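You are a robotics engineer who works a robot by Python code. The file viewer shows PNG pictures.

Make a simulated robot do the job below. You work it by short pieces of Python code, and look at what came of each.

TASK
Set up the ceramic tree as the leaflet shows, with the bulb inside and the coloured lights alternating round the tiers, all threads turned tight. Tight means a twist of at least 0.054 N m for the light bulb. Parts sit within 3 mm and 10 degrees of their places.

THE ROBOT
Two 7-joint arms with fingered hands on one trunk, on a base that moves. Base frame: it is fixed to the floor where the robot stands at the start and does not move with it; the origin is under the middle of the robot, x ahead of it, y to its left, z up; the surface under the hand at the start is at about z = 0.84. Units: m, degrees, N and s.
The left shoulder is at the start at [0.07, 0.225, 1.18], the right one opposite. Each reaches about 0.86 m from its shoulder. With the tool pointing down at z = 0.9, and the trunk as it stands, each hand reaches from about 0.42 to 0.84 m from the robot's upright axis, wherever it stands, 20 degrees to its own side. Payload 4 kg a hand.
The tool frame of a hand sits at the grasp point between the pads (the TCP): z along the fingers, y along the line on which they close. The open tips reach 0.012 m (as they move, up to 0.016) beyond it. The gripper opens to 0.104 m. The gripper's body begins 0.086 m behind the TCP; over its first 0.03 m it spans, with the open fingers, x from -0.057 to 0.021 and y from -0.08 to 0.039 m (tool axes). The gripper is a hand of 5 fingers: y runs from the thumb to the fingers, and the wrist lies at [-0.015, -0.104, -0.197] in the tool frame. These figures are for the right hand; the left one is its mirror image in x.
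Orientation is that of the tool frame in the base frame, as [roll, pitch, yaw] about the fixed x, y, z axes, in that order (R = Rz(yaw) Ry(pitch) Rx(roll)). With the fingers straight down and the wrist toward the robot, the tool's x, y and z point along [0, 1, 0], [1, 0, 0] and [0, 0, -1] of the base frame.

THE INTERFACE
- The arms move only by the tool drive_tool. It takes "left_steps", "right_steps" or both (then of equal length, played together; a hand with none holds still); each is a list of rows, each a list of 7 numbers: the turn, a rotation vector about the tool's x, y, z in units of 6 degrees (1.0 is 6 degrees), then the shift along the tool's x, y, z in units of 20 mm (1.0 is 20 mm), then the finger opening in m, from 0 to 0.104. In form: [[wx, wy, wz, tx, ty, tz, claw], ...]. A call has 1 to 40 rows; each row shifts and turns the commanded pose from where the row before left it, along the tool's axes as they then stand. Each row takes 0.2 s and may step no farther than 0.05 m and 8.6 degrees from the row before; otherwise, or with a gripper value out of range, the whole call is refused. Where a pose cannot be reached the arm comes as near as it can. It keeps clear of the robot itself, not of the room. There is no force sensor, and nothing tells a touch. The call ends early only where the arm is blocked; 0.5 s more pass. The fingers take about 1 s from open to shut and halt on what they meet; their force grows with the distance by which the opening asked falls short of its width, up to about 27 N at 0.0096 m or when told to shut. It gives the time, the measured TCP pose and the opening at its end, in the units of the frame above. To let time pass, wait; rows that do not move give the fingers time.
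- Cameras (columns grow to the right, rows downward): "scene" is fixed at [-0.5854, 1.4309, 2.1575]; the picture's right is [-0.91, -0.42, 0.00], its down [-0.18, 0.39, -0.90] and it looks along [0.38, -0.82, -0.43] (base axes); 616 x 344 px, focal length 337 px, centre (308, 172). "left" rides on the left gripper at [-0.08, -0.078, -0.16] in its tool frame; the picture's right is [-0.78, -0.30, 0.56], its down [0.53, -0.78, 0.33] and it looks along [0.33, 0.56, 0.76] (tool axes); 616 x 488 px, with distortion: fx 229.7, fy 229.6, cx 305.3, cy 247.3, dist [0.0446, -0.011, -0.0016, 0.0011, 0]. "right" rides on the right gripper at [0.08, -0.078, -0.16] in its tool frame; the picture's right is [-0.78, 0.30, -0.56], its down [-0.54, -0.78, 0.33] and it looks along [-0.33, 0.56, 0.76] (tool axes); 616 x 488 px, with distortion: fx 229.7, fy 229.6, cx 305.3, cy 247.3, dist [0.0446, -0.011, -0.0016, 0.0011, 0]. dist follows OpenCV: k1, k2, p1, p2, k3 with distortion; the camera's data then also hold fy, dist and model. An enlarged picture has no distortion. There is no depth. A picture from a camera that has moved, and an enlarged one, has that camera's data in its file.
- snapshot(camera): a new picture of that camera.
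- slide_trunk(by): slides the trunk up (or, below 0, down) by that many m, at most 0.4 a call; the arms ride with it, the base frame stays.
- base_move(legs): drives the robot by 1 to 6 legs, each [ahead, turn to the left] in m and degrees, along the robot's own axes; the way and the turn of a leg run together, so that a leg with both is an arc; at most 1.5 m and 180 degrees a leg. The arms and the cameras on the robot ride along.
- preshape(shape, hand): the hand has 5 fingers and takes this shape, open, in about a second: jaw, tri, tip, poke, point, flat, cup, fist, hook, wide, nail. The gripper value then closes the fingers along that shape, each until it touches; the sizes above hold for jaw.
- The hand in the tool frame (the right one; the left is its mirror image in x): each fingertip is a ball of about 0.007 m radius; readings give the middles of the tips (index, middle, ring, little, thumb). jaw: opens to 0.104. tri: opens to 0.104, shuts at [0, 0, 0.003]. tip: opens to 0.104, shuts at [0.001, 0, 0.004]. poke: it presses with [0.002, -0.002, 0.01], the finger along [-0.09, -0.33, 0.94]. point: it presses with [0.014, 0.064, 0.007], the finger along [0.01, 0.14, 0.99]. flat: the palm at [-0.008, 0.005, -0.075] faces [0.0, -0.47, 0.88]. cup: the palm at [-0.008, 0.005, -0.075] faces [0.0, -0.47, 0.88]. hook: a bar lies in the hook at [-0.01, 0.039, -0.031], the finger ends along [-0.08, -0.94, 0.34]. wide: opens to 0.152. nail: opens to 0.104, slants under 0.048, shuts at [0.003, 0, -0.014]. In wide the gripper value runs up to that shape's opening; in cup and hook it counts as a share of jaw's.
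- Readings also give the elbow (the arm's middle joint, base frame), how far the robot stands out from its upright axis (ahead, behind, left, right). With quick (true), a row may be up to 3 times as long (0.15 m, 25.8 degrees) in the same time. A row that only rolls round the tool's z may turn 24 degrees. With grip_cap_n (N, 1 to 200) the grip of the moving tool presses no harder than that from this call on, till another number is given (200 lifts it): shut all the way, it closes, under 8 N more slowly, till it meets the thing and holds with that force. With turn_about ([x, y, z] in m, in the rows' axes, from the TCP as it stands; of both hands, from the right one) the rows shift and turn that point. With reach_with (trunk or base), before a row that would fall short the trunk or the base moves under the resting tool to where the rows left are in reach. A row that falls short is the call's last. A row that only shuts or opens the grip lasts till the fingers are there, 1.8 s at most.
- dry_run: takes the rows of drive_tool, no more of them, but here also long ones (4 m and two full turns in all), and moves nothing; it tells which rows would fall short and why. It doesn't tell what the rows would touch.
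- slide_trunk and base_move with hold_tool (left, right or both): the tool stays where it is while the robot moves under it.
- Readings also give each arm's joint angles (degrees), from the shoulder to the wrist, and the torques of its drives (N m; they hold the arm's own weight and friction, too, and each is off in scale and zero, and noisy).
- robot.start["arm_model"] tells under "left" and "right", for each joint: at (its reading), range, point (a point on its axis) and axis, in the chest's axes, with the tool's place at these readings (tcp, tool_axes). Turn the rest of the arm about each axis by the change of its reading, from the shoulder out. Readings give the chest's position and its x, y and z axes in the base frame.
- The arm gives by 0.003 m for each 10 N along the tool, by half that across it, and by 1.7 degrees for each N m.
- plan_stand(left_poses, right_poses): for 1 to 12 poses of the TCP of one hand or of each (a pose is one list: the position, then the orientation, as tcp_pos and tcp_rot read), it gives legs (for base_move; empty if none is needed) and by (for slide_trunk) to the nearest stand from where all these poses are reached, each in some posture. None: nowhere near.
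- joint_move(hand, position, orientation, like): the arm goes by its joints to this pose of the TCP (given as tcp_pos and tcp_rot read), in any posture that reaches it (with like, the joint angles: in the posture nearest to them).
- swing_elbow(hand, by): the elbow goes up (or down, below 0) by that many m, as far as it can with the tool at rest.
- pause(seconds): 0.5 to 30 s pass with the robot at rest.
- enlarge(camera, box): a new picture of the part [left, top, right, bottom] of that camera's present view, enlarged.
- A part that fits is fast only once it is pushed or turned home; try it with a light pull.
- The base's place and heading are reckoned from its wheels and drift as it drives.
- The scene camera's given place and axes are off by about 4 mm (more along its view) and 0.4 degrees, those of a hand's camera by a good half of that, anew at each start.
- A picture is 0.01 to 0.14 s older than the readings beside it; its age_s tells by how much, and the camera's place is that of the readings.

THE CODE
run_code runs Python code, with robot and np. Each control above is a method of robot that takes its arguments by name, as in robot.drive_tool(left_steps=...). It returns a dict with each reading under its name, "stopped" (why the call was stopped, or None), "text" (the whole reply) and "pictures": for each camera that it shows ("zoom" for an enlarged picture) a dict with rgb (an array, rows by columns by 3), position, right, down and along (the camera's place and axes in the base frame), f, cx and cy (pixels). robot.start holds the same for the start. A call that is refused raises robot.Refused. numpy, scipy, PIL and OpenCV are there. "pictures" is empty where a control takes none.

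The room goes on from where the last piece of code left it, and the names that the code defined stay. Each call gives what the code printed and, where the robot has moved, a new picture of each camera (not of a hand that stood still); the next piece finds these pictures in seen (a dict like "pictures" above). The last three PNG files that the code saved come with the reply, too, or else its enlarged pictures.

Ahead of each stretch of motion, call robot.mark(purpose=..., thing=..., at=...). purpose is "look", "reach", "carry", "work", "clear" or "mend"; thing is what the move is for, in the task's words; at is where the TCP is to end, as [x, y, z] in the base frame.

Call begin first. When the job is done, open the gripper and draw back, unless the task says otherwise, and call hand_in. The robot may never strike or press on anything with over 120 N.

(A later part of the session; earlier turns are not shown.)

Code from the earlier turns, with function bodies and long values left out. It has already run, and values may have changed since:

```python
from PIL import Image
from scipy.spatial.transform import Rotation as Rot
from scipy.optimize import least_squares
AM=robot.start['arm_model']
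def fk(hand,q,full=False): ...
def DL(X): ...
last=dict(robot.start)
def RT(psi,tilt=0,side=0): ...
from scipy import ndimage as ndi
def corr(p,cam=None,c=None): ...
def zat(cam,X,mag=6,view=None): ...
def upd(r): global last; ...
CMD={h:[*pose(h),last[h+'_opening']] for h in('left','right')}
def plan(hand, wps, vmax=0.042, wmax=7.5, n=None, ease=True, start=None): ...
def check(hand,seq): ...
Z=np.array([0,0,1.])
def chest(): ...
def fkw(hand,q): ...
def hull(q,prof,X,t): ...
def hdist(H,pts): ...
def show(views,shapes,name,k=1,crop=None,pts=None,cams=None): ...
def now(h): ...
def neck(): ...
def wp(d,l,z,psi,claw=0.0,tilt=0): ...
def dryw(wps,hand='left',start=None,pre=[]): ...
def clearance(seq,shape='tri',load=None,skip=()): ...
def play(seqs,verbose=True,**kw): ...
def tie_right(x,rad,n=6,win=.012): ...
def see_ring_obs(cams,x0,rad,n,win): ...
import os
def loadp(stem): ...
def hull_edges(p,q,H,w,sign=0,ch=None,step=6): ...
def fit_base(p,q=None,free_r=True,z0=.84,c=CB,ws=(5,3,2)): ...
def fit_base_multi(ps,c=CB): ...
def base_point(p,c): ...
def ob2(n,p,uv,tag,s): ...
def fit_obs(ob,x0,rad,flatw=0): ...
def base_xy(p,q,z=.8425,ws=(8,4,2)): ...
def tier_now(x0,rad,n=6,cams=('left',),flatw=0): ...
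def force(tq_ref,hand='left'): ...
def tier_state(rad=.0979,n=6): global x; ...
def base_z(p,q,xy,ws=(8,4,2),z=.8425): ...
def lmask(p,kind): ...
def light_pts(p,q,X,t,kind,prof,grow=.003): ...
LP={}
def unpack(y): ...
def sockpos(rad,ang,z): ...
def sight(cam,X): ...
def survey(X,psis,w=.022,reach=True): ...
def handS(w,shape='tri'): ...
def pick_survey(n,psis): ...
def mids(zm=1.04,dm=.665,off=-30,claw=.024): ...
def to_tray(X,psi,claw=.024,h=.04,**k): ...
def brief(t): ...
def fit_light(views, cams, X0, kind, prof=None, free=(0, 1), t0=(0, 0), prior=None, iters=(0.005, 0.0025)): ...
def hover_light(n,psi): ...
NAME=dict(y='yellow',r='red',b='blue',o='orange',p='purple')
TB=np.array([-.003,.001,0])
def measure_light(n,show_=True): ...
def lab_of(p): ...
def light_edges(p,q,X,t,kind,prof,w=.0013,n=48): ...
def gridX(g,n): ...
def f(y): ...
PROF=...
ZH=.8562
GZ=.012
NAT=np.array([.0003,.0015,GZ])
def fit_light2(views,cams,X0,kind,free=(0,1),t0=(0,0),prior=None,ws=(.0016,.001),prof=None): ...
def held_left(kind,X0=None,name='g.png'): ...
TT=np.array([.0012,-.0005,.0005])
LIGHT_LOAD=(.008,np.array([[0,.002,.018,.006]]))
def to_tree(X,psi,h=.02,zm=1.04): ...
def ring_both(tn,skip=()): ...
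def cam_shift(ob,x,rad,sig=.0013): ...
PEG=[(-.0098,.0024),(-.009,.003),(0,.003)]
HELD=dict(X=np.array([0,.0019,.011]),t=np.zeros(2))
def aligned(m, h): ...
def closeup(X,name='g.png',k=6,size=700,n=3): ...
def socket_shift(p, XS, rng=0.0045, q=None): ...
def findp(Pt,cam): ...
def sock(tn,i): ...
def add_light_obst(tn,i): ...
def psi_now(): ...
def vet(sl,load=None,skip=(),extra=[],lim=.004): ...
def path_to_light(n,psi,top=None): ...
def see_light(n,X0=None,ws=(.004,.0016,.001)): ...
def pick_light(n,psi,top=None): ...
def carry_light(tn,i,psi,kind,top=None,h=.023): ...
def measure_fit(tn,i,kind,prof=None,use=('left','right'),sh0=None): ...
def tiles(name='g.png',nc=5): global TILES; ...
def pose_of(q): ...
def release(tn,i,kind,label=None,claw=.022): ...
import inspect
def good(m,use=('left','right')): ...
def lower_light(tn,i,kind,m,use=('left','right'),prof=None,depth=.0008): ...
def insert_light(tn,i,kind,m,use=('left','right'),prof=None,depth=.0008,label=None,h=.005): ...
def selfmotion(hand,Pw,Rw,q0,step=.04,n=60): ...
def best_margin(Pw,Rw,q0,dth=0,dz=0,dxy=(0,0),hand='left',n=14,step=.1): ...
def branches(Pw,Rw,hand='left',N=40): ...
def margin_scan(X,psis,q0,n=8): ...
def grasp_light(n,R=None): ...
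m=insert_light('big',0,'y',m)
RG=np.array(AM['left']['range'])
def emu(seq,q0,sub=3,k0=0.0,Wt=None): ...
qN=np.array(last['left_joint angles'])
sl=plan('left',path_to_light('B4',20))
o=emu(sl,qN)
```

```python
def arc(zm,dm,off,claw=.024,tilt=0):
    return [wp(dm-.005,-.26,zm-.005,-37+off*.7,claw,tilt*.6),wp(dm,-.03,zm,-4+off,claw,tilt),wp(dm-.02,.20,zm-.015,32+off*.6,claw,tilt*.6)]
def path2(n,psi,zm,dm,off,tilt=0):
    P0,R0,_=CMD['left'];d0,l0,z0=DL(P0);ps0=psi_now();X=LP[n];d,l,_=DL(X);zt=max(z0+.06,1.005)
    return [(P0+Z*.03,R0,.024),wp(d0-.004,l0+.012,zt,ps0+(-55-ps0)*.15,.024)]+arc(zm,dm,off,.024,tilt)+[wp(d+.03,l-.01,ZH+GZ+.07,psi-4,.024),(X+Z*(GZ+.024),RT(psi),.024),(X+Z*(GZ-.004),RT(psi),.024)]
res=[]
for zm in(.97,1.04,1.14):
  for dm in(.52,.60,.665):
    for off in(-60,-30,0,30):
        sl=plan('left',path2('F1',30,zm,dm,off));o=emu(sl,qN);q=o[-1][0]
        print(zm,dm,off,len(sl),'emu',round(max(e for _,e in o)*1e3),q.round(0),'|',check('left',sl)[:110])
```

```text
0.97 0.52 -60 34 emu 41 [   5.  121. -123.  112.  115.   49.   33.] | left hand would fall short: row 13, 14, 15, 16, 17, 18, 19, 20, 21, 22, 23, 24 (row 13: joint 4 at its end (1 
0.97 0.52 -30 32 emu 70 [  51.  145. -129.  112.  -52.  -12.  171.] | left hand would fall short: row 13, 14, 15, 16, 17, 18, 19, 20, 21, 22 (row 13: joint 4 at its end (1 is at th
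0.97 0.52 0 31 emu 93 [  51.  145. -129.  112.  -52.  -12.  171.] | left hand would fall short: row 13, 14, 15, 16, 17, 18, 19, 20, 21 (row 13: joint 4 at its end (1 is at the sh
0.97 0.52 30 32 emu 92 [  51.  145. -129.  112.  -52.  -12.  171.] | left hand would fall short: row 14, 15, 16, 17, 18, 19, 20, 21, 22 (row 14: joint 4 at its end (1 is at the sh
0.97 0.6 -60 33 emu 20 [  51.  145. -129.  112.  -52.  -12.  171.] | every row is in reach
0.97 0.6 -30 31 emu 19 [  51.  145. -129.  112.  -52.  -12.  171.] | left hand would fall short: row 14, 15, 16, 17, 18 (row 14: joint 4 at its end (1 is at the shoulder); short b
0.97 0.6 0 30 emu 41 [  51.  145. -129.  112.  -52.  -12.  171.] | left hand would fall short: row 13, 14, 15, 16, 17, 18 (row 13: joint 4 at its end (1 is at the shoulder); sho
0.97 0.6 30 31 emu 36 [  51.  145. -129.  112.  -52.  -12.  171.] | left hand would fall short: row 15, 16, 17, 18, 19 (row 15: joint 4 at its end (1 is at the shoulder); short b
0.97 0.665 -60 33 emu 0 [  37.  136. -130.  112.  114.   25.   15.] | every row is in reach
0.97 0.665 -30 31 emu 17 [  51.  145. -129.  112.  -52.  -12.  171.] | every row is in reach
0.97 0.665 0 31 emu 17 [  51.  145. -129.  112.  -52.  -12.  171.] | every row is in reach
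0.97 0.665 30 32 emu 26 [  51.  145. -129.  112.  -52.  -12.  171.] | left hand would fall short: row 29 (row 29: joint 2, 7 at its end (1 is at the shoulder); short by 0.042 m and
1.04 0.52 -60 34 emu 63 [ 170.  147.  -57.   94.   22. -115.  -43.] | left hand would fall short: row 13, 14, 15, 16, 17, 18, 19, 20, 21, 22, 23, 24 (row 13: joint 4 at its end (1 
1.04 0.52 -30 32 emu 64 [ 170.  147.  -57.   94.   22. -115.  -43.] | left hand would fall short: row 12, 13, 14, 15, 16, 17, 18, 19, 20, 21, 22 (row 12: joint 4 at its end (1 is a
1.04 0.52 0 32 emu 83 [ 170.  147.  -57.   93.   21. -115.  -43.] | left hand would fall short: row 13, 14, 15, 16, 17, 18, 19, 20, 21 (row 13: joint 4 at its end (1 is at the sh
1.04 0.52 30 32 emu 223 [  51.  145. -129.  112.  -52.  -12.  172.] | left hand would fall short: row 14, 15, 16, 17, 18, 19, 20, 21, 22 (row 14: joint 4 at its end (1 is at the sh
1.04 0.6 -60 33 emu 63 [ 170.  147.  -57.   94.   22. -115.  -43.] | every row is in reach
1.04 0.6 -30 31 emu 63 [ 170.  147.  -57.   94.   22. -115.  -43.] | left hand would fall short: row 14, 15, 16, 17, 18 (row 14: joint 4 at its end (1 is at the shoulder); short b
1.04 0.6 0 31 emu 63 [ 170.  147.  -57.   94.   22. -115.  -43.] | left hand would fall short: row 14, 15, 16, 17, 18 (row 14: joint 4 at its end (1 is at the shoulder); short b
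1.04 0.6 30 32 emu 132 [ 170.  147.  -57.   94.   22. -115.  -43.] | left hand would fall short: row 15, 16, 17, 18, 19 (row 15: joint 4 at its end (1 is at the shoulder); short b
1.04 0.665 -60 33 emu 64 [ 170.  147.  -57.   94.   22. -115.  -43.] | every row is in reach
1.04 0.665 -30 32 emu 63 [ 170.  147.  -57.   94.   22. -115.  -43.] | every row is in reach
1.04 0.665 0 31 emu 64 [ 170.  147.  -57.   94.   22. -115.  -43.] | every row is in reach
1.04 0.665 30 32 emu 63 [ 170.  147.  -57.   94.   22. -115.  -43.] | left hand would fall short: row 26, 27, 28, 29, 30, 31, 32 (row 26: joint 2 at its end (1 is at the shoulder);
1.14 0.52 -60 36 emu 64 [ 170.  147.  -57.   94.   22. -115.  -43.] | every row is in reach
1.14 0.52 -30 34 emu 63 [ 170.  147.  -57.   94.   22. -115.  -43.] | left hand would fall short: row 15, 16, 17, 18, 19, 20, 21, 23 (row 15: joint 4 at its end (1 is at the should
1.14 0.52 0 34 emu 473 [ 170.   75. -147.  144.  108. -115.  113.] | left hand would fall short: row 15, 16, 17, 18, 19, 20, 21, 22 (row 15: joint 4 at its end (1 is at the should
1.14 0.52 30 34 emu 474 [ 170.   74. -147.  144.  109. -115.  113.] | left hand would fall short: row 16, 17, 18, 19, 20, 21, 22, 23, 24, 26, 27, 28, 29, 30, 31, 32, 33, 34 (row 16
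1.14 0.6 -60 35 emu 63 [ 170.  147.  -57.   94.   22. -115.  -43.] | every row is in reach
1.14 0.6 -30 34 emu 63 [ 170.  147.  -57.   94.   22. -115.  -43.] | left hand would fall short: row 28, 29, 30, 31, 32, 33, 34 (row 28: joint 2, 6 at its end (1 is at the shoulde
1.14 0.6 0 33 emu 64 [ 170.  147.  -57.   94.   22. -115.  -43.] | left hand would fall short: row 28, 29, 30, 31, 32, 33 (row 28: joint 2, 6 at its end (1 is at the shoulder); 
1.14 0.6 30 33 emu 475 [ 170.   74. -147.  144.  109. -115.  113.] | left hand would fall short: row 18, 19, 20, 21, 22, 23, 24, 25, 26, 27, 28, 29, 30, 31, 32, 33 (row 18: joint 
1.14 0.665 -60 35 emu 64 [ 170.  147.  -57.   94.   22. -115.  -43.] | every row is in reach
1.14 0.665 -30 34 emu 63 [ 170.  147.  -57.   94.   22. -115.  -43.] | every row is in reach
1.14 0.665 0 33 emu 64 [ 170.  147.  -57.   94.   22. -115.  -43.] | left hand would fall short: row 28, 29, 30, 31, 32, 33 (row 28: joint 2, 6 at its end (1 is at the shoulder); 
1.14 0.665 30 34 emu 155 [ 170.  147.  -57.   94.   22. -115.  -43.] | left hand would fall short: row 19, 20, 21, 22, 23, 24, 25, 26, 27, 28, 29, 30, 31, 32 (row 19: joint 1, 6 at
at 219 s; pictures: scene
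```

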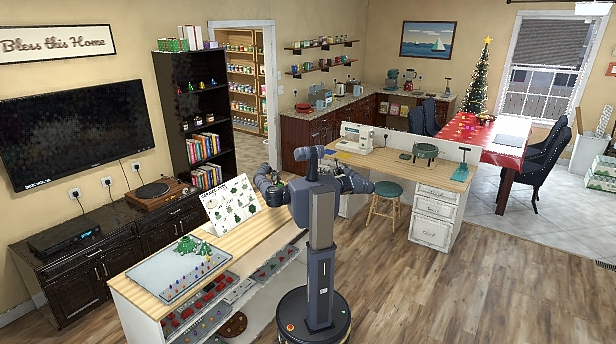

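```python
for zm,dm,off in((.97,.665,-60),(.99,.665,-60),(1.0,.675,-60),(.98,.665,-50),(.98,.665,-70),(1.0,.665,-75)):
    sl=plan('left',path2('F2',20,zm,dm,off));o=emu(sl,qN);q=o[-1][0]
    print(zm,dm,off,len(sl),'emu',round(max(e for _,e in o)*1e3),q.round(0),'|',check('left',sl)[:60],{k:v[0] for k,v in clearance(sl[:-2]).items() if v[0]<.05 and k in('leaf','mid','top','base','star')})
sl=plan('left',path2('F2',20,.97,.665,-60));o=emu(sl,qN)
for (P,R,_),(q,e) in list(zip(sl,o))[::2]: print(np.round(DL(P),3),q.round(0),round(e*1e3),np.round(DL(fkw('left',q)[2][3]),2))
```

```text
0.97 0.665 -60 34 emu 24 [  62.  147. -126.   99.  164.   -8.  -58.] | every row is in reach {'leaf': 0.03, 'base': 0.016, 'top': 0.009, 'star': 0.038}
0.99 0.665 -60 34 emu 23 [  62.  147. -126.   99.  164.   -9.  -59.] | every row is in reach {'leaf': 0.04, 'base': 0.016, 'top': 0.025, 'star': 0.048}
1.0 0.675 -60 34 emu 24 [  62.  147. -126.   99.  164.   -9.  -58.] | every row is in reach {'leaf': 0.036, 'base': 0.016, 'top': 0.033}
0.98 0.665 -50 33 emu 24 [  62.  147. -126.   99.  164.   -9.  -59.] | every row is in reach {'leaf': 0.035, 'base': 0.016, 'top': 0.017, 'star': 0.044}
0.98 0.665 -70 34 emu 24 [  62.  147. -126.   99.  164.   -9.  -59.] | every row is in reach {'leaf': 0.036, 'base': 0.016, 'top': 0.018, 'star': 0.044}
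1.0 0.665 -75 34 emu 24 [  62.  147. -126.   99.  164.   -9.  -59.] | every row is in reach {'leaf': 0.046, 'base': 0.016, 'top': 0.031}
[ 0.757 -0.551  0.924] [ 85.   8. -96.  33. 114. -48. -33.] 0 [ 0.6  -0.18  1.16]
[ 0.754 -0.544  0.997] [ 94.  11. -99.  41. 111. -52. -21.] 0 [ 0.61 -0.16  1.2 ]
[ 0.727 -0.474  0.994] [ 100.   27. -106.   71.  104.  -45.   -4.] 0 [ 0.64 -0.07  1.23]
[ 0.699 -0.398  0.98 ] [ 103.   41. -111.   92.   96.  -41.    6.] 0 [0.64 0.01 1.24]
[ 0.674 -0.321  0.969] [ 106.   54. -114.  108.   89.  -40.   11.] 0 [0.63 0.08 1.23]
[ 0.658 -0.242  0.965] [ 109.   70. -117.  119.   86.  -43.    9.] 0 [0.6  0.16 1.22]
[ 0.658 -0.16   0.967] [ 112.   86. -117.  126.   87.  -48.    3.] 0 [0.54 0.24 1.19]
[ 0.664 -0.079  0.969] [ 114.  102. -114.  127.   90.  -56.   -8.] 0 [0.47 0.28 1.15]
[ 0.664 -0.004  0.97 ] [ 114.  116. -109.  127.   90.  -62.  -12.] 0 [0.4  0.31 1.13]
[0.661 0.052 0.967] [ 113.  126. -105.  129.   85.  -64.   -5.] 0 [0.35 0.31 1.11]
[0.657 0.104 0.963] [ 111.  133. -103.  129.   78.  -64.    3.] 0 [0.3  0.31 1.1 ]
[0.651 0.157 0.958] [ 111.  140. -101.  128.   72.  -65.   11.] 0 [0.27 0.31 1.1 ]
[0.64  0.222 0.954] [110. 146. -99. 125.  70. -66.  14.] 0 [0.24 0.3  1.09]
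[0.608 0.297 0.951] [ 58. 147. -99. 118.  98. -18.   8.] 0 [0.25 0.28 1.32]
[0.565 0.366 0.948] [  47.  147. -107.  109.  164.  -11.  -53.] 7 [0.27 0.27 1.36]
[0.511 0.426 0.939] [  50.  147. -114.  100.  164.  -17.  -52.] 22 [0.26 0.27 1.35]
[0.478 0.438 0.881] [  59.  147. -124.   99.  164.   -9.  -56.] 17 [0.24 0.29 1.31]
at 219 s; pictures: scene
```

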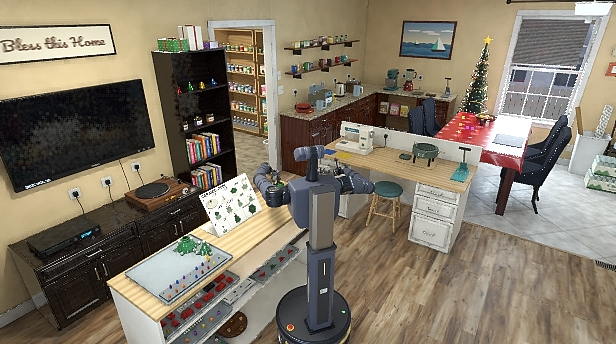

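```python
def mids(zm=1.04,dm=.665,off=-45,claw=.024):
    return [wp(dm-.005,-.26,zm-.005,-37+off*.7,claw),wp(dm,-.03,zm,-4+off,claw),wp(dm-.02,.20,zm-.015,32+off*.6,claw)]
def path_to_light(n,psi,top=None):
    P0,R0,_=CMD['left'];d0,l0,z0=DL(P0);ps0=psi_now();X=LP[n]-TB-RT(psi)@[NAT[0],NAT[1],0];d,l,_=DL(X)
    zt=max(z0+.06,top or 1.005)
    return [(P0+Z*.03,R0,.024),wp(d0-.004,l0+.012,zt,ps0+(-55-ps0)*.15,.024)]+mids(zm=max(1.025,zt+.01),claw=.024)+[wp(d+.03,l-.035 if l>.42 else l-.005,ZH+GZ+.085,psi-4,.024),(X+Z*(GZ+.024),RT(psi),.024)]
n,psi='F1',30
sl=plan('left',path_to_light(n,psi));print(len(sl),check('left',sl));print(vet(sl,extra=[(sl[-1][0]-Z*.027,sl[-1][1],.024)],lim=.002))
print({k:v for k,v in clearance(sl).items() if v[0]<.04})
robot.mark(purpose='reach',thing='red light',at=[float(v) for v in LP[n]+Z*GZ])
r=play({'left':sl});print(np.round(DL(np.array(r['left_elbow'])),3));print(dryw([(CMD['left'][0]-Z*.027,CMD['left'][1],.024)]))
```

```text
32 every row is in reach
0.007
{'base': (0.016, 0, 18), 'star': (0.019, 31, 1), 'F0': (0.026, 31, 18), 'F1': (0.011, 31, 18), 'F2': (0.022, 31, 5), 'B1': (0.017, 31, 1), 'B2': (0.03, 31, 6), 'big0': (0.007, 0, 18)}
left t 227.6 P [0.5411 0.3094 0.8924] err mm [ 2.3 -0.3  0.2] deg [0.1 0.  0.3] open 0.0231 q [-38.5, 9.2, 101.8, 114.0, 50.6, -86.4, -9.2]
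[0.195 0.17  0.935]
every row is in reach
at 228 s; pictures: scene, left
```

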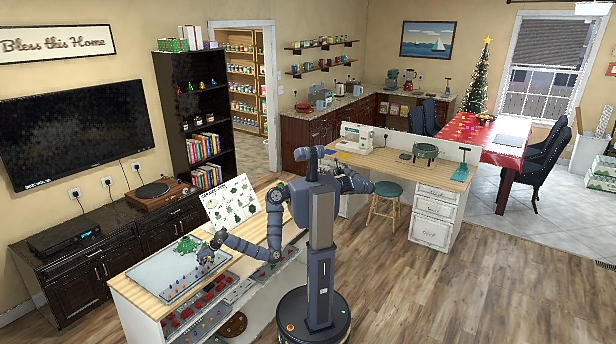

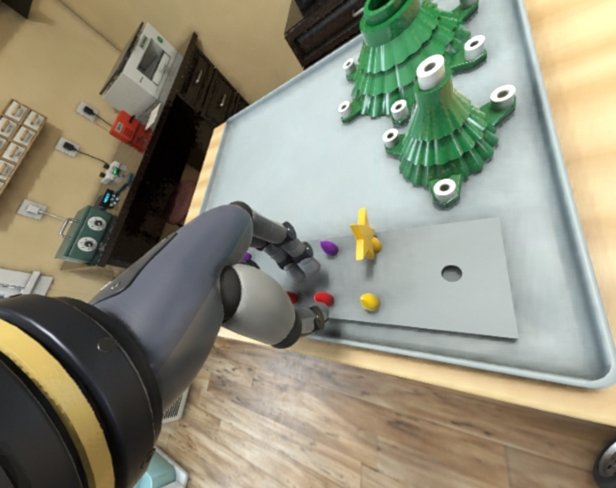

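```python
grasp_light('F1')
carry_light('big',3,-115,'r')
m=measure_fit('big',3,'r');tiles()
```

```text
F1 moved [-0.2  0.5 -0.5] in tool [ 3.4 -2.5 36.5] good 0.85 27
  F1 moved [ 1.2  0.9 -0.5] in tool [ 1.6  3.9 12.8] good 0.91 35
left t 230.0 P [0.5375 0.3119 0.8679] err mm [ 1.8 -1.4  1. ] deg [ 0.1 -0.1  0.3] open 0.0151 q [-37.2, 6.7, 100.4, 112.5, 49.6, -82.9, -11.9]
  held [ 0.3  2.7 11.3] lean [1.8 0.2] 0.94 33 0.0151
Traceback (most recent call last):
  File "code145", line 2, in <module>
    carry_light('big',3,-115,'r')
    ~~~~~~~~~~~^^^^^^^^^^^^^^^^^^
  File "code121", line 51, in carry_light
    sl=up+plan('left',wl,start=up[-1]);vet(sl[3:],load=LIGHT_LOAD,extra=[(Pe-Z*(h+.002),R,0.0)]);play({'left':sl})
                                       ~~~^^^^^^^^^^^^^^^^^^^^^^^^^^^^^^^^^^^^^^^^^^^^^^^^^^^^^^
  File "code121", line 14, in vet
    if not c_.startswith('every') or bad: raise RuntimeError(f'{c_} {bad}')
                                          ^^^^^^^^^^^^^^^^^^^^^^^^^^^^^^^^^
RuntimeError: left hand would fall short: row 27, 28, 29, 30, 31 (row 27: joint 1, 2 at its end (1 is at the shoulder); short by 0.005 m and 1.0 degrees; another posture of the arm reaches the last pose; with reach_with the robot looks for a place from which the rows are in reach) {}
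at 230 s; pictures: scene, left, 1516_zoom.png, 1520_zoom.png, 1524_zoom.png
```

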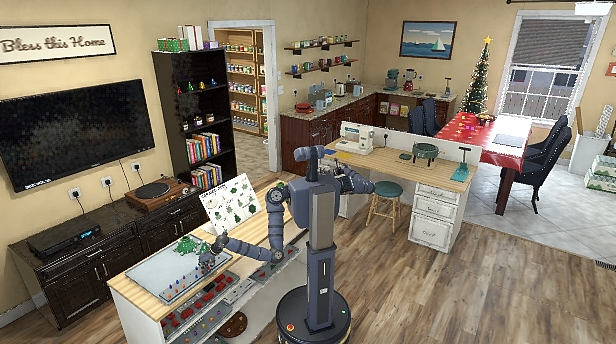

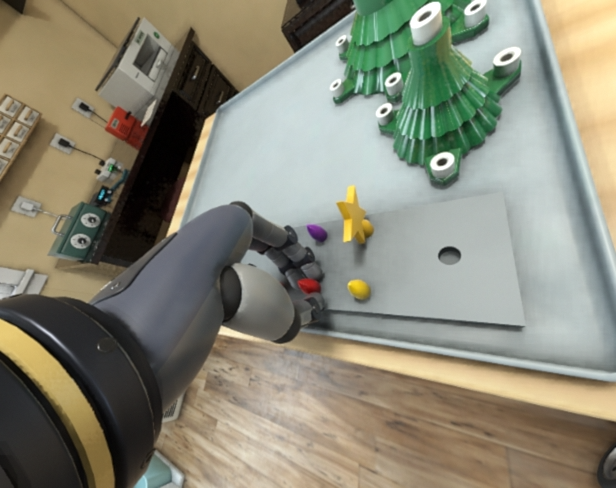

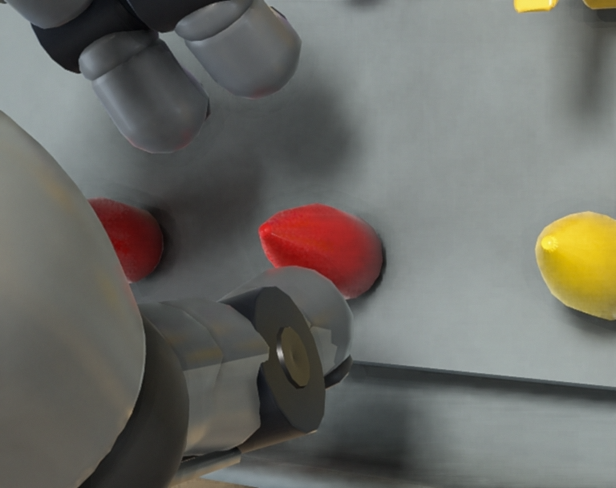

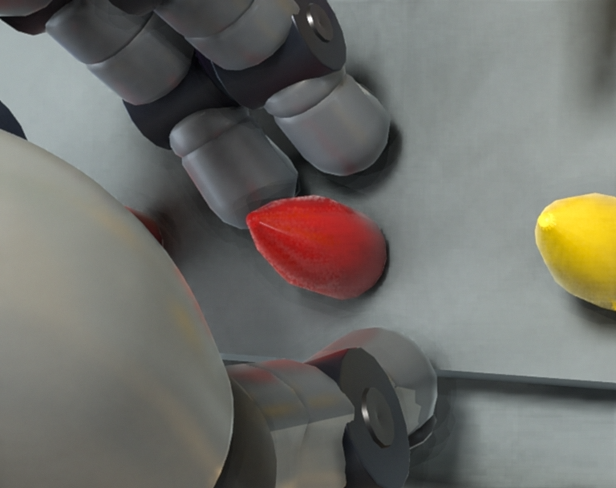

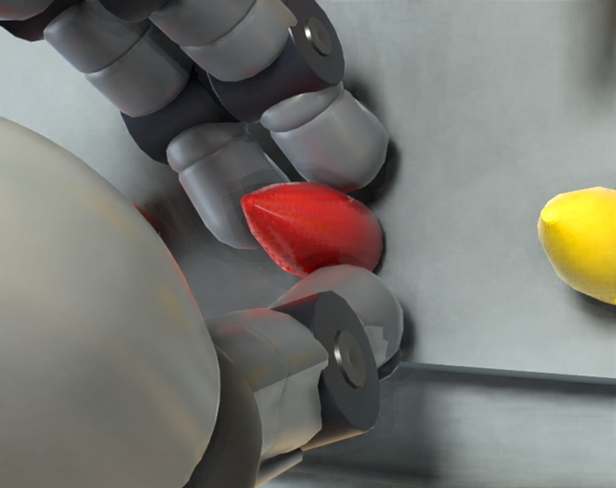

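```python
r=robot.snapshot(camera='left');print(r['text'][:700])
print(last['left_fingertips'],last['left_opening'])
TILES=[]
Pp,Rp=now('left');p=zat('left',Pp,4);Image.fromarray(p['rgb']).save('a.png')
```

```text
taken
[[-0.0075, 0.0132, 0.0035], [0.0089, 0.0127, 0.0032], [0.024, -0.0066, -0.0619], [0.0355, -0.0069, -0.0678], [-0.0001, -0.0118, 0.0025]] 0.0151
at 230 s; pictures: a.png
```

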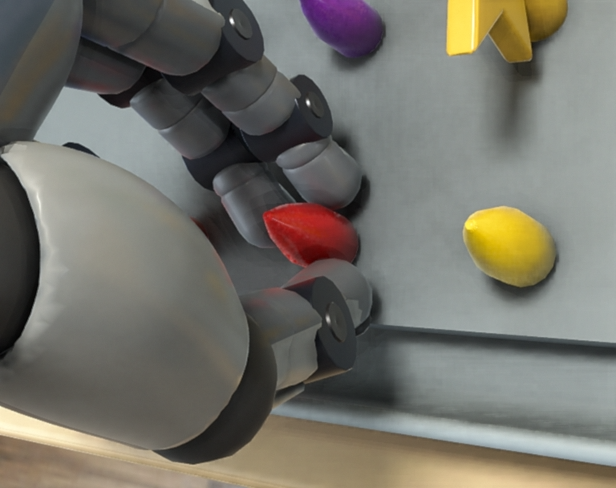

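```python
def carry_rows(tn,i,psi,top=None,h=.023,zm=1.04,dm=.665,off=-45):
    XS=sock(tn,i);P0,R0,_=CMD['left'];up=[(P0+Z*z,R0,0.0) for z in(.003,.009,.018)]
    d0,l0,z0=DL(P0);ps0=psi_now();R=RT(psi);Pe=XS+Z*h-R@HELD['X']-TT;d,l,z=DL(Pe);zt=max(z+.055,top or 1.005)
    wl=[(P0+Z*.04,R0,0.0),wp(d0+.03,l0-.04 if l0>.42 else l0-.005,z0+.09,ps0-4,0.0)]+mids(zm=max(zm,zt+.01),dm=dm,off=off,claw=0.0)[::-1]+[wp(d-.004,l+.012,zt,psi+(-55-psi)*.12,0.0),(Pe+Z*.02,R,0.0),(Pe,R,0.0)]
    return up+plan('left',wl,start=up[-1])
for i,ps in((3,-115),(5,-50)):
  for zm in(1.015,1.05,1.10):
    for dm in(.63,.665):
        out=[]
        for off in(-75,-60,-45,-30,-15,0):
            sl=carry_rows('big',i,ps,zm=zm,dm=dm,off=off);c_=check('left',sl)
            out.append(f"{off}:{'ok' if c_.startswith('every') else c_[c_.find('(')+1:][:18]}[{len(sl)}]")
        print(i,zm,dm,' '.join(out))
```

```text
3 1.015 0.63 -75:row 31: joint 1, 2[33] -60:row 29: joint 1, 2[32] -45:row 29: joint 1, 2[32] -30:row 30: joint 1, 2[33] -15:row 14: joint 4 at[33] 0:row 14: joint 4 at[35]
3 1.015 0.665 -75:ok[34] -60:ok[33] -45:ok[33] -30:row 30: joint 1, 2[33] -15:row 31: joint 1, 2[34] 0:ok[35]
3 1.05 0.63 -75:row 31: joint 1, 2[33] -60:row 31: joint 1, 2[33] -45:row 29: joint 1, 2[32] -30:row 30: joint 1, 2[33] -15:row 15: joint 4 at[34] 0:row 14: joint 4 at[35]
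3 1.05 0.665 -75:row 32: joint 1, 2[34] -60:row 31: joint 1, 2[33] -45:row 30: joint 1, 2[33] -30:row 31: joint 1, 2[34] -15:row 31: joint 1, 2[34] 0:row 33: joint 1, 2[36]
3 1.1 0.63 -75:row 32: joint 1, 2[34] -60:row 31: joint 1, 2[33] -45:row 31: joint 1, 2[33] -30:row 31: joint 1, 2[34] -15:row 31: joint 1, 2[34] 0:row 33: joint 1, 2[36]
3 1.1 0.665 -75:row 33: joint 1, 2[35] -60:row 32: joint 1, 2[34] -45:row 31: joint 1, 2[34] -30:row 31: joint 1, 2[34] -15:row 32: joint 1, 2[35] 0:row 33: joint 1, 2[36]
5 1.015 0.63 -75:row 32: joint 1, 2[35] -60:row 30: joint 1, 2[33] -45:row 29: joint 1, 2[32] -30:row 28: joint 1, 2[31] -15:row 14: joint 4 at[31] 0:row 14: joint 4 at[31]
5 1.015 0.665 -75:row 32: joint 1, 2[35] -60:row 30: joint 1, 2[33] -45:ok[32] -30:row 29: joint 1, 2[32] -15:row 28: joint 1, 2[31] 0:ok[31]
5 1.05 0.63 -75:row 32: joint 1, 2[35] -60:row 31: joint 1, 2[34] -45:row 30: joint 1, 2[33] -30:row 29: joint 1, 2[32] -15:row 15: joint 4 at[31] 0:row 14: joint 4 at[31]
5 1.05 0.665 -75:row 32: joint 1, 2[35] -60:row 31: joint 1, 2[34] -45:row 30: joint 1, 2[33] -30:row 29: joint 1, 2[32] -15:row 28: joint 1, 2[31] 0:row 28: joint 1, 2[31]
5 1.1 0.63 -75:row 32: joint 1, 2[35] -60:row 31: joint 1, 2[34] -45:row 31: joint 1, 2[34] -30:row 30: joint 1, 2[33] -15:row 29: joint 1, 2[32] 0:row 29: joint 1, 2[32]
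5 1.1 0.665 -75:row 32: joint 1, 2[35] -60:row 31: joint 1, 2[34] -45:row 31: joint 1, 2[34] -30:row 30: joint 1, 2[33] -15:row 29: joint 1, 2[32] 0:row 29: joint 1, 2[32]
at 230 s; pictures: scene
```

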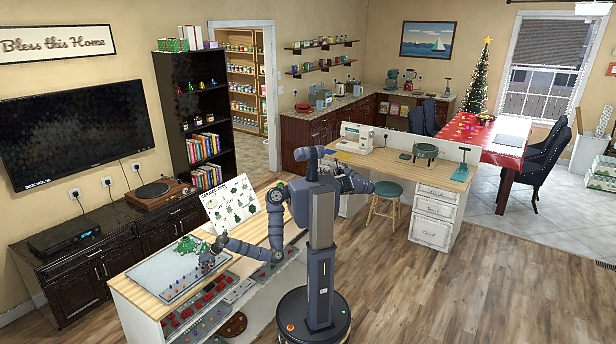

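```python
def mids(zm=1.04,dm=.665,off=-45,claw=.024,zt=1.0):
    return [wp(dm-.005,-.26,max(zm,(zm+zt)/2),-37+off*.7,claw),wp(dm,-.03,zm,-4+off,claw),wp(dm-.025,.20,max(zm-.015,1.005),32+off*.6,claw)]
def carry_rows(tn,i,psi,top=None,h=.023,zm=1.04,dm=.665,off=-45):
    XS=sock(tn,i);P0,R0,_=CMD['left'];up=[(P0+Z*z,R0,0.0) for z in(.003,.009,.018)]
    d0,l0,z0=DL(P0);ps0=psi_now();R=RT(psi);Pe=XS+Z*h-R@HELD['X']-TT;d,l,z=DL(Pe);zt=max(z+.055,top or 1.005)
    wl=[(P0+Z*.04,R0,0.0),wp(d0+.03,l0-.04 if l0>.42 else l0-.005,z0+.09,ps0-4,0.0)]+mids(zm=zm,dm=dm,off=off,claw=0.0,zt=zt)[::-1]+[wp(d-.004,l+.012,zt,psi+(-55-psi)*.12,0.0),(Pe+Z*.02,R,0.0),(Pe,R,0.0)]
    return up+plan('left',wl,start=up[-1])
for i,ps in((3,-115),):
  for zm in(.975,.995,1.015,1.04):
    for dm in(.65,.665,.68,.695):
        out=[]
        for off in(-75,-60,-45,-30,-15,0):
            sl=carry_rows('big',i,ps,zm=zm,dm=dm,off=off);c_=check('left',sl)
            out.append(f"{off}:{'ok' if c_.startswith('every') else '--'}")
        cl=clearance(carry_rows('big',i,ps,zm=zm,dm=dm,off=-45)[6:-4],load=LIGHT_LOAD)
        print(i,zm,dm,' '.join(out),{k:v[0] for k,v in cl.items() if k in('leaf','top','mid','star','base')})
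```

```text
3 0.975 0.65 -75:ok -60:ok -45:ok -30:ok -15:ok 0:-- {'leaf': 0.045, 'top': 0.045, 'star': 0.053}
3 0.975 0.665 -75:ok -60:ok -45:ok -30:ok -15:ok 0:ok {'leaf': 0.032, 'top': 0.042, 'star': 0.053}
3 0.975 0.68 -75:ok -60:ok -45:ok -30:ok -15:ok 0:ok {'leaf': 0.019, 'top': 0.04, 'star': 0.054}
3 0.975 0.695 -75:ok -60:ok -45:ok -30:ok -15:ok 0:ok {'leaf': 0.005, 'top': 0.04, 'star': 0.055}
3 0.995 0.65 -75:ok -60:ok -45:ok -30:ok -15:ok 0:-- {'leaf': 0.054, 'top': 0.045, 'star': 0.053}
3 0.995 0.665 -75:ok -60:ok -45:ok -30:ok -15:ok 0:-- {'leaf': 0.041, 'top': 0.042, 'star': 0.053}
3 0.995 0.68 -75:ok -60:ok -45:ok -30:ok -15:ok 0:ok {'leaf': 0.027, 'top': 0.04, 'star': 0.054}
3 0.995 0.695 -75:ok -60:ok -45:ok -30:ok -15:ok 0:ok {'leaf': 0.014, 'top': 0.04, 'star': 0.055}
3 1.015 0.65 -75:-- -60:-- -45:-- -30:-- -15:-- 0:-- {'leaf': 0.063, 'top': 0.043, 'star': 0.053}
3 1.015 0.665 -75:ok -60:ok -45:ok -30:-- -15:-- 0:-- {'leaf': 0.05, 'top': 0.04, 'star': 0.053}
3 1.015 0.68 -75:ok -60:ok -45:ok -30:-- -15:-- 0:-- {'leaf': 0.036, 'top': 0.039, 'star': 0.053}
3 1.015 0.695 -75:ok -60:ok -45:ok -30:ok -15:-- 0:-- {'leaf': 0.023, 'top': 0.038, 'star': 0.054}
3 1.04 0.65 -75:-- -60:-- -45:-- -30:-- -15:-- 0:-- {'leaf': 0.075, 'top': 0.056, 'star': 0.057}
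3 1.04 0.665 -75:-- -60:-- -45:-- -30:-- -15:-- 0:-- {'leaf': 0.062, 'top': 0.053, 'star': 0.058}
3 1.04 0.68 -75:-- -60:-- -45:-- -30:-- -15:-- 0:-- {'leaf': 0.048, 'top': 0.051, 'star': 0.058}
3 1.04 0.695 -75:-- -60:-- -45:-- -30:-- -15:-- 0:-- {'leaf': 0.035, 'top': 0.05, 'star': 0.057}
at 230 s; pictures: scene
```

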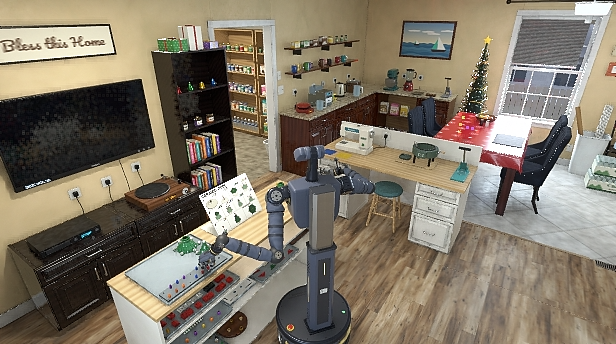

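```python
ARC=dict(zm=.98,dm=.655,off=-50)
sl=carry_rows('big',3,-115,**ARC);o=emu(sl,np.array(last['left_joint angles']))
for (P,R,_),(q,e) in list(zip(sl,o))[::2]: print(np.round(DL(P),3),q.round(0),round(e*1e3),np.round(DL(fkw('left',q)[2][3]),2))
P,R,_=sl[17];Q,rg=selfmotion('left',P,R,o[17][0],step=.12,n=25)
print(np.round(DL(P),3))
for q in Q[::3]:
    mg=np.minimum(q-rg[:,0],rg[:,1]-q)
    if mg.min()>-3: print(q.round(0),mg.min().round(0),np.round(DL(fkw('left',q)[2][3]),2))
```

```text
[0.477 0.397 0.87 ] [-38.   7. 101. 113.  50. -83. -12.] 0 [0.19 0.16 0.93]
[0.477 0.397 0.885] [-39.   8. 102. 114.  51. -85. -11.] 0 [0.19 0.16 0.93]
[0.485 0.396 0.932] [-42.  13. 105. 115.  55. -91.  -7.] 0 [0.19 0.19 0.95]
[0.54  0.365 0.977] [-44.  22. 103. 116.  59. -96.  -3.] 0 [0.23 0.23 0.97]
[0.587 0.301 0.995] [-42.  28.  97. 123.  60. -99.   3.] 0 [0.26 0.24 0.98]
[0.622 0.228 1.004] [ -39.   34.   89.  129.   60. -100.   11.] 0 [0.3  0.25 0.98]
[0.636 0.16  1.003] [-37.  38.  81. 133.  64. -99.  11.] 0 [0.32 0.26 0.98]
[0.643 0.103 0.995] [-36.  41.  74. 134.  69. -96.   7.] 0 [0.34 0.26 0.99]
[0.649 0.046 0.986] [-34.  45.  64. 134.  73. -91.   2.] 0 [0.37 0.26 1.  ]
[ 0.654 -0.016  0.98 ] [-30.  53.  52. 133.  76. -85.  -2.] 0 [0.41 0.26 1.02]
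[ 0.658 -0.094  0.982] [-21.  68.  33. 131.  77. -74.   6.] 0 [0.48 0.26 1.07]
[ 0.657 -0.175  0.987] [-24. 106.  16. 128.  84. -39.  20.] 0 [0.55 0.21 1.27]
[ 0.65  -0.256  0.992] [-40. 126.  29. 122.  89. -27.  25.] 0 [0.58 0.12 1.33]
[ 0.627 -0.333  0.998] [-51. 136.  42. 113. 105. -26.   8.] 0 [0.61 0.05 1.33]
[ 0.595 -0.406  1.003] [-61. 145.  55. 103. 116. -32.  -9.] 0 [ 0.62 -0.01  1.31]
[ 0.59  -0.445  0.982] [-66. 147.  56.  99. 129. -30. -33.] 27 [ 0.63 -0.03  1.29]
[ 0.591 -0.448  0.933] [-66. 147.  49. 101. 136. -22. -45.] 48 [ 0.63 -0.03  1.29]
[0.651 0.016 0.982]
[-68.  58.  76. 134.  82. -65.   5.] -2.0 [0.37 0.31 1.12]
[-52.  55.  67. 134.  79. -74.   3.] 10.0 [0.37 0.3  1.07]
[-37.  51.  60. 134.  76. -84.   1.] 10.0 [0.38 0.27 1.02]
[-23.  45.  56. 134.  72. -96.  -2.] 10.0 [0.4  0.23 0.97]
[ -10.   38.   53.  134.   66. -108.   -7.] 7.0 [0.42 0.18 0.93]
at 230 s; pictures: none, as the robot has not moved
```

```python
def vet(sl,load=None,skip=(),extra=[],lim=.004,first=0):
    c_=check('left',sl);c2=check('left',sl+extra) if extra else c_
    cl=clearance(sl[first:],load=load,skip=skip);bad={k:v for k,v in cl.items() if v[0]<(lim if k!='leaf' else .03)}
    if not c_.startswith('every') or not c2.startswith('every') or bad: raise RuntimeError(f'{c_} | {c2} | {bad}')
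    return min([v[0] for v in cl.values()]+[.08])
def carry_light(tn,i,psi,kind,top=None,h=.023,arc=None,load=None,label=None):
    XS=sock(tn,i);sl=carry_rows(tn,i,psi,top,h,**(arc or ARC));Pe,R,_=sl[-1]
    vet(sl,load=load or LIGHT_LOAD,extra=[(Pe-Z*(h+.002),R,0.0)],first=3)
    robot.mark(purpose='carry',thing=label or NAME[kind]+' light',at=[float(v) for v in XS+Z*GZ]);play({'left':sl})
def path_to_light(n,psi,top=None,arc=None):
    P0,R0,_=CMD['left'];d0,l0,z0=DL(P0);ps0=psi_now();X=LP[n]-TB-RT(psi)@[NAT[0],NAT[1],0];d,l,_=DL(X)
    zt=max(z0+.06,top or 1.005)
    return [(P0+Z*.03,R0,.024),wp(d0-.004,l0+.012,zt,ps0+(-55-ps0)*.15,.024)]+mids(claw=.024,zt=zt,**(arc or ARC))+[wp(d+.03,l-.035 if l>.42 else l-.005,ZH+GZ+.085,psi-4,.024),(X+Z*(GZ+.024),RT(psi),.024)]
r=upd(robot.pause(seconds=.5));print(r['left_opening'],r['left_fingertips'])
if r['left_opening']<.008:
    carry_light('big',3,-115,'r');m=measure_fit('big',3,'r');tiles()
```

```text
0.013 [[-0.0085, 0.0113, 0.0035], [0.0093, 0.0118, 0.0023], [0.0248, -0.0048, -0.0641], [0.0362, -0.006, -0.0685], [-0.0004, -0.0094, 0.0024]]
at 230 s; pictures: scene
```

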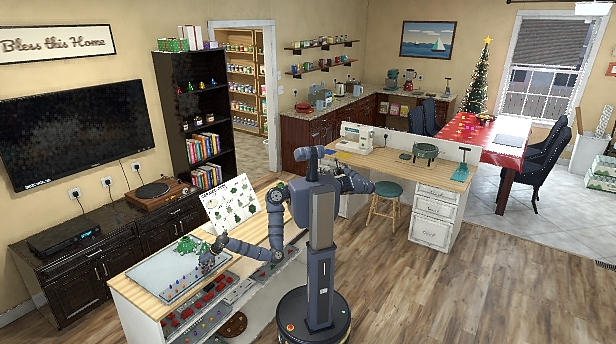

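```python
Pp,Rp=now('left');p=zat('left',Pp)
y,C,g=fit_light2([p],[corr(p)],Pp+Rp@NAT,'r',free=(0,1,2,3,4),prior=[.002,.002,.001,.06,.06],ws=(.003,.0016,.001))
print('  held',np.round(Rp.T@(y[:3]-Pp)*1e3,1),'lean',np.degrees(y[3:]).round(1),g,len(C[0]))
show([p],[(PROF,y[:3],y[3:])],'t.png',k=1,crop=(y[:3]+Z*.01,300),pts=C);TILES.append(np.array(Image.open('t.png')));os.remove('t.png')
if g>.6 and np.degrees(np.hypot(*y[3:]))<6:
    carry_light('big',3,-115,'r');m=measure_fit('big',3,'r')
tiles()
```

```text
held [ 0.4  3.1 11.6] lean [2.7 0.9] 0.79 33
left t 238.3 P [ 0.5135 -0.5403  0.934 ] err mm [ 4.3 -0.4  1. ] deg [-0.2  0.   0.3] open 0.0055 q [55.1, 21.4, -45.8, 87.8, 72.9, -81.8, -30.7]
  L[ 0.3 -0.7  0.4]/1.52 R[-1.1  0.7 -0.4]/1.24 | in tool [ 0.4  1.7 12.2] lean [-3.8 -1.8] good 0.66 [31, 4] | tip to mouth [ -4.6  -0.5 -13.8] foot 23.5
at 238 s; pictures: scene, left, g.png
```

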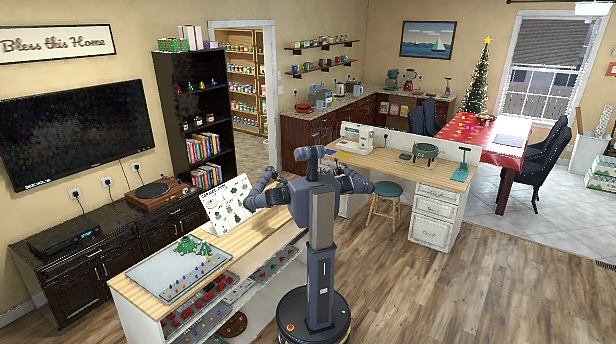

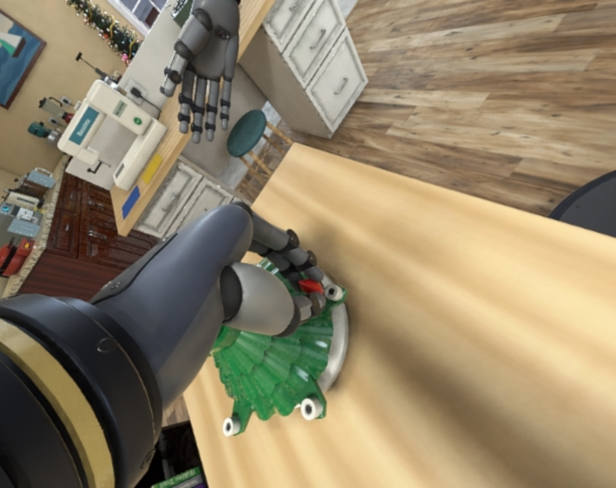

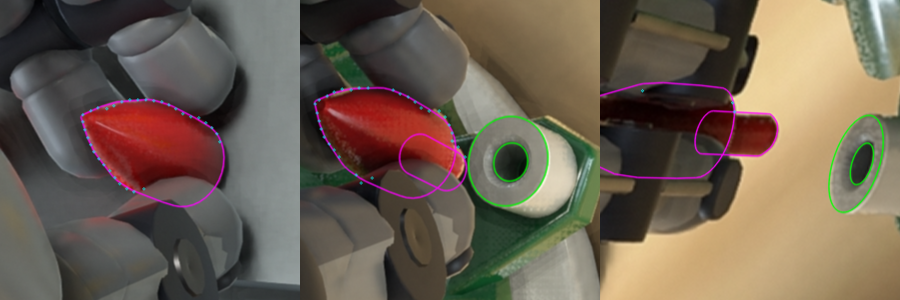

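```python
HUE={'r':36,'y':88,'o':58,'b':-72,'p':-38}
def peg_edges(p,q,X,t,kind,prof,w=.0013,n=40,peg=None):
    H=hull(q,peg or PEG,X,t);HB=hull(q,prof,X,t);sc=p['f']/((X-q['position'])@q['along']);lab=lab_of(p)
    Hc=np.vstack([H,H[:1]]);s=np.r_[0,np.cumsum(np.linalg.norm(np.diff(Hc,axis=0),axis=1))]
    ss=np.linspace(0,s[-1],n,endpoint=False);f=lambda t:np.c_[np.interp(t%s[-1],s,Hc[:,0]),np.interp(t%s[-1],s,Hc[:,1])]
    A=f(ss);T=f(ss+2)-f(ss-2);N=np.c_[T[:,1],-T[:,0]];N/=np.linalg.norm(N,axis=1)[:,None];N*=np.sign(((A-H.mean(0))*N).sum(1))[:,None]
    k=hdist(HB,A)>.001*sc;ts=np.arange(-w*sc,w*sc+.01,.25);out=[]
    at=lambda z:np.array([ndi.map_coordinates(lab[...,c],[[z[1]],[z[0]]],order=1,mode='nearest')[0] for c in range(3)])
    for a,nn in zip(A[k],N[k]):
        xy=a+ts[:,None]*nn
        V=np.array([ndi.map_coordinates(lab[...,c],xy.T[::-1],order=1,mode='nearest') for c in range(3)])
        g=np.linalg.norm(np.gradient(V,axis=1)*np.array([.6,1,1])[:,None],axis=0)*4;i=np.argmax(g)
        if not(0<i<len(g)-1) or g[i]<2: continue
        a_=at(xy[i]-nn*.001*sc);b_=at(xy[i]+nn*.0008*sc)
        def isk(v):
            ch=np.hypot(v[1],v[2]);dh=(np.degrees(np.arctan2(v[2],v[1]))-HUE[kind]+180)%360-180
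            return ch>max(8,.62*v[0]) and abs(dh)<20
        if isk(a_) and not isk(b_): out.append(xy[i])
    return np.array(out).reshape(-1,2)
def fit_light3(views,cams,X0,kind,free=(0,1),t0=(0,0),prior=None,ws=(.0016,.001),prof=None):
    prof=prof or PROF;y=np.r_[X0,t0].astype(float);free=list(free);y0=y.copy();sg=np.array(prior or [1,1,1,1,1.])
    for w in ws:
        C=[light_edges(p,q,y[:3],y[3:],kind,prof,w) for p,q in zip(views,cams)]
        D=[peg_edges(p,q,y[:3],y[3:],kind,prof,min(w,.002)) for p,q in zip(views,cams)]
        if sum(len(c) for c in C+D)<8: return y,C,0.
        def f(v):
            yy=y.copy();yy[free]=v
            return np.r_[np.concatenate([hdist(hull(q,prof,yy[:3],yy[3:]),c) for q,c in zip(cams,C) if len(c)]+[hdist(hull(q,PEG,yy[:3],yy[3:]),c) for q,c in zip(cams,D) if len(c)]),(yy-y0)[free]/sg[free]]
        s=least_squares(f,y[free],x_scale=np.array([1e-3,1e-3,1e-3,.03,.03])[free],loss='cauchy',f_scale=1);y[free]=s.x
    return y,[np.vstack([c,d]) for c,d in zip(C,D)],round(float((np.abs(s.fun[:-len(free)])<1.2).mean()),2)
exec(inspect.getsource(measure_fit).replace('fit_light2','fit_light3'))
m=measure_fit('big',3,'r');m=measure_fit('big',3,'r');tiles(nc=4)
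```

```text
  L[ 0.3 -0.7  0.4]/1.5 R[-1.1  0.8 -0.4]/1.25 | in tool [ 0.1  2.1 11.7] lean [-2.7 -0.3] good 0.68 [39, 24] | tip to mouth [ -4.   -0.  -14.2] foot 24.0
  L[ 0.3 -0.7  0.5]/1.52 R[-1.1  0.8 -0.4]/1.24 | in tool [ 0.1  2.1 11.7] lean [-2.5 -0.3] good 0.71 [39, 23] | tip to mouth [ -3.9   0.  -14.2] foot 24.0
at 238 s; pictures: g.png
```

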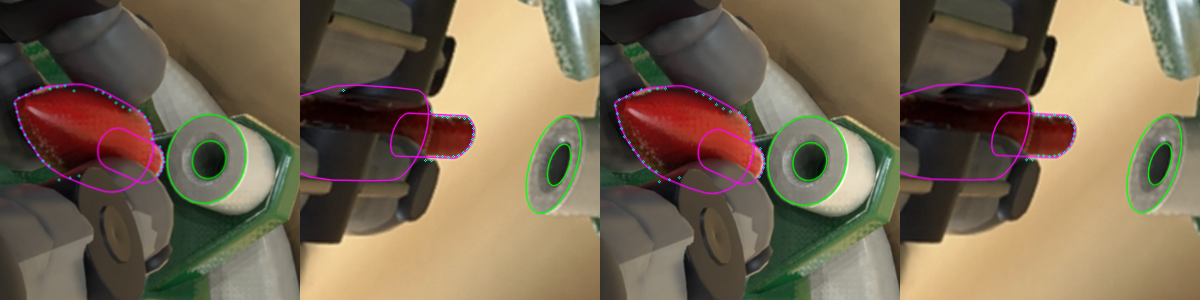

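```python
m=insert_light('big',3,'r',m);release('big',3,'r');tiles()
```

```text
L[ 0.6 -1.4  0.9]/1.01 R[-1.1  0.8 -0.3]/1.23 | in tool [-0.6  1.5 10.5] lean [0.3 0.8] good 0.54 [35, 22] | tip to mouth [-0.2 -0.4 -5.9] foot 15.7
Traceback (most recent call last):
  File "code154", line 1, in <module>
    m=insert_light('big',3,'r',m);release('big',3,'r');tiles()
  File "code128", line 26, in insert_light
    if not good(m,use): raise RuntimeError('poor measure')
                        ^^^^^^^^^^^^^^^^^^^^^^^^^^^^^^^^^^
RuntimeError: poor measure
at 239 s; pictures: scene, left, 1728_zoom.png, 1730_zoom.png
```

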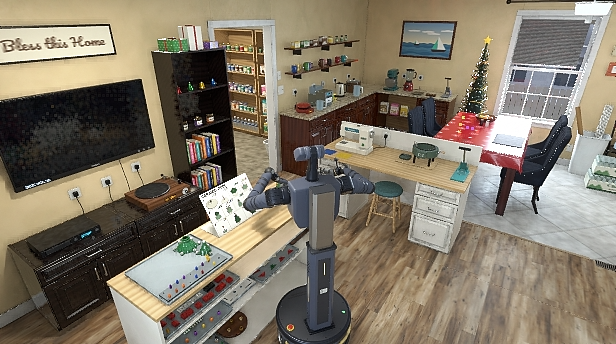

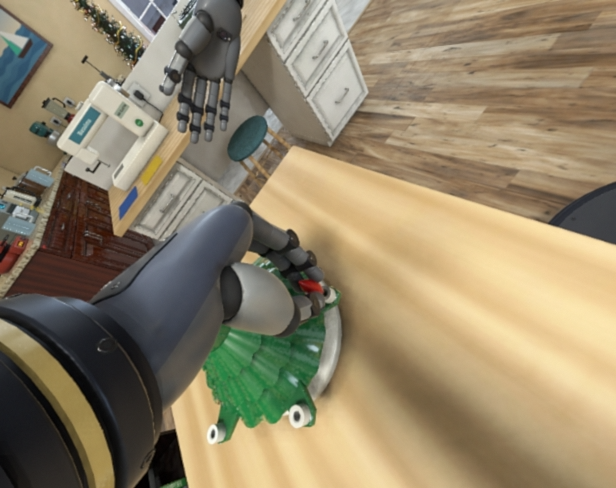

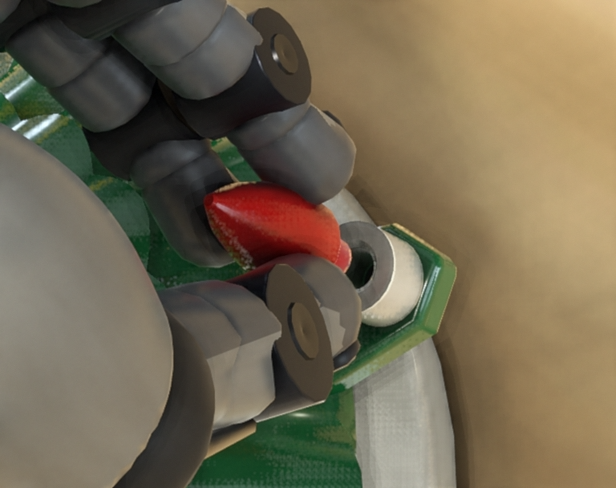

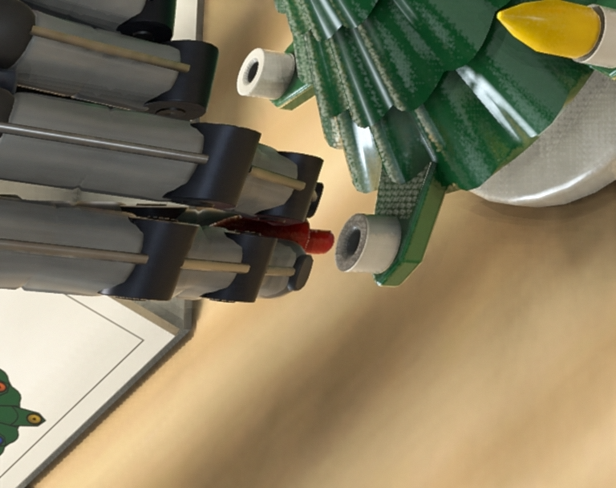

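```python
def good(m,use=('left','right')): return m['g']>=.45 and all(m['sc'][c]>(.5 if c=='left' else .75) for c in use) and min(m['n'])>=10
m=measure_fit('big',3,'r')
if good(m) and np.hypot(*m['err'][:2])<.0016:
    lower_light('big',3,'r',m);release('big',3,'r')
tiles()
```

```text
L[ 0.6 -1.4  0.9]/1.01 R[-1.1  0.8 -0.3]/1.19 | in tool [-0.6  1.6 10.5] lean [-0.1  0.4] good 0.59 [34, 24] | tip to mouth [-0.2 -0.5 -5.9] foot 15.7
  foot by arm 2.9 by picture 2.9 0.0 F [-1.2  1.9 -1. ]
left t 242.4 P [ 0.5097 -0.5403  0.911 ] err mm [ 3.6 -0.1  2.2] deg [-0.2 -0.3  0.4] open 0.0221 q [52.2, 21.4, -45.6, 86.8, 73.4, -79.5, -32.6]
at 242 s; pictures: scene, left, g.png
```

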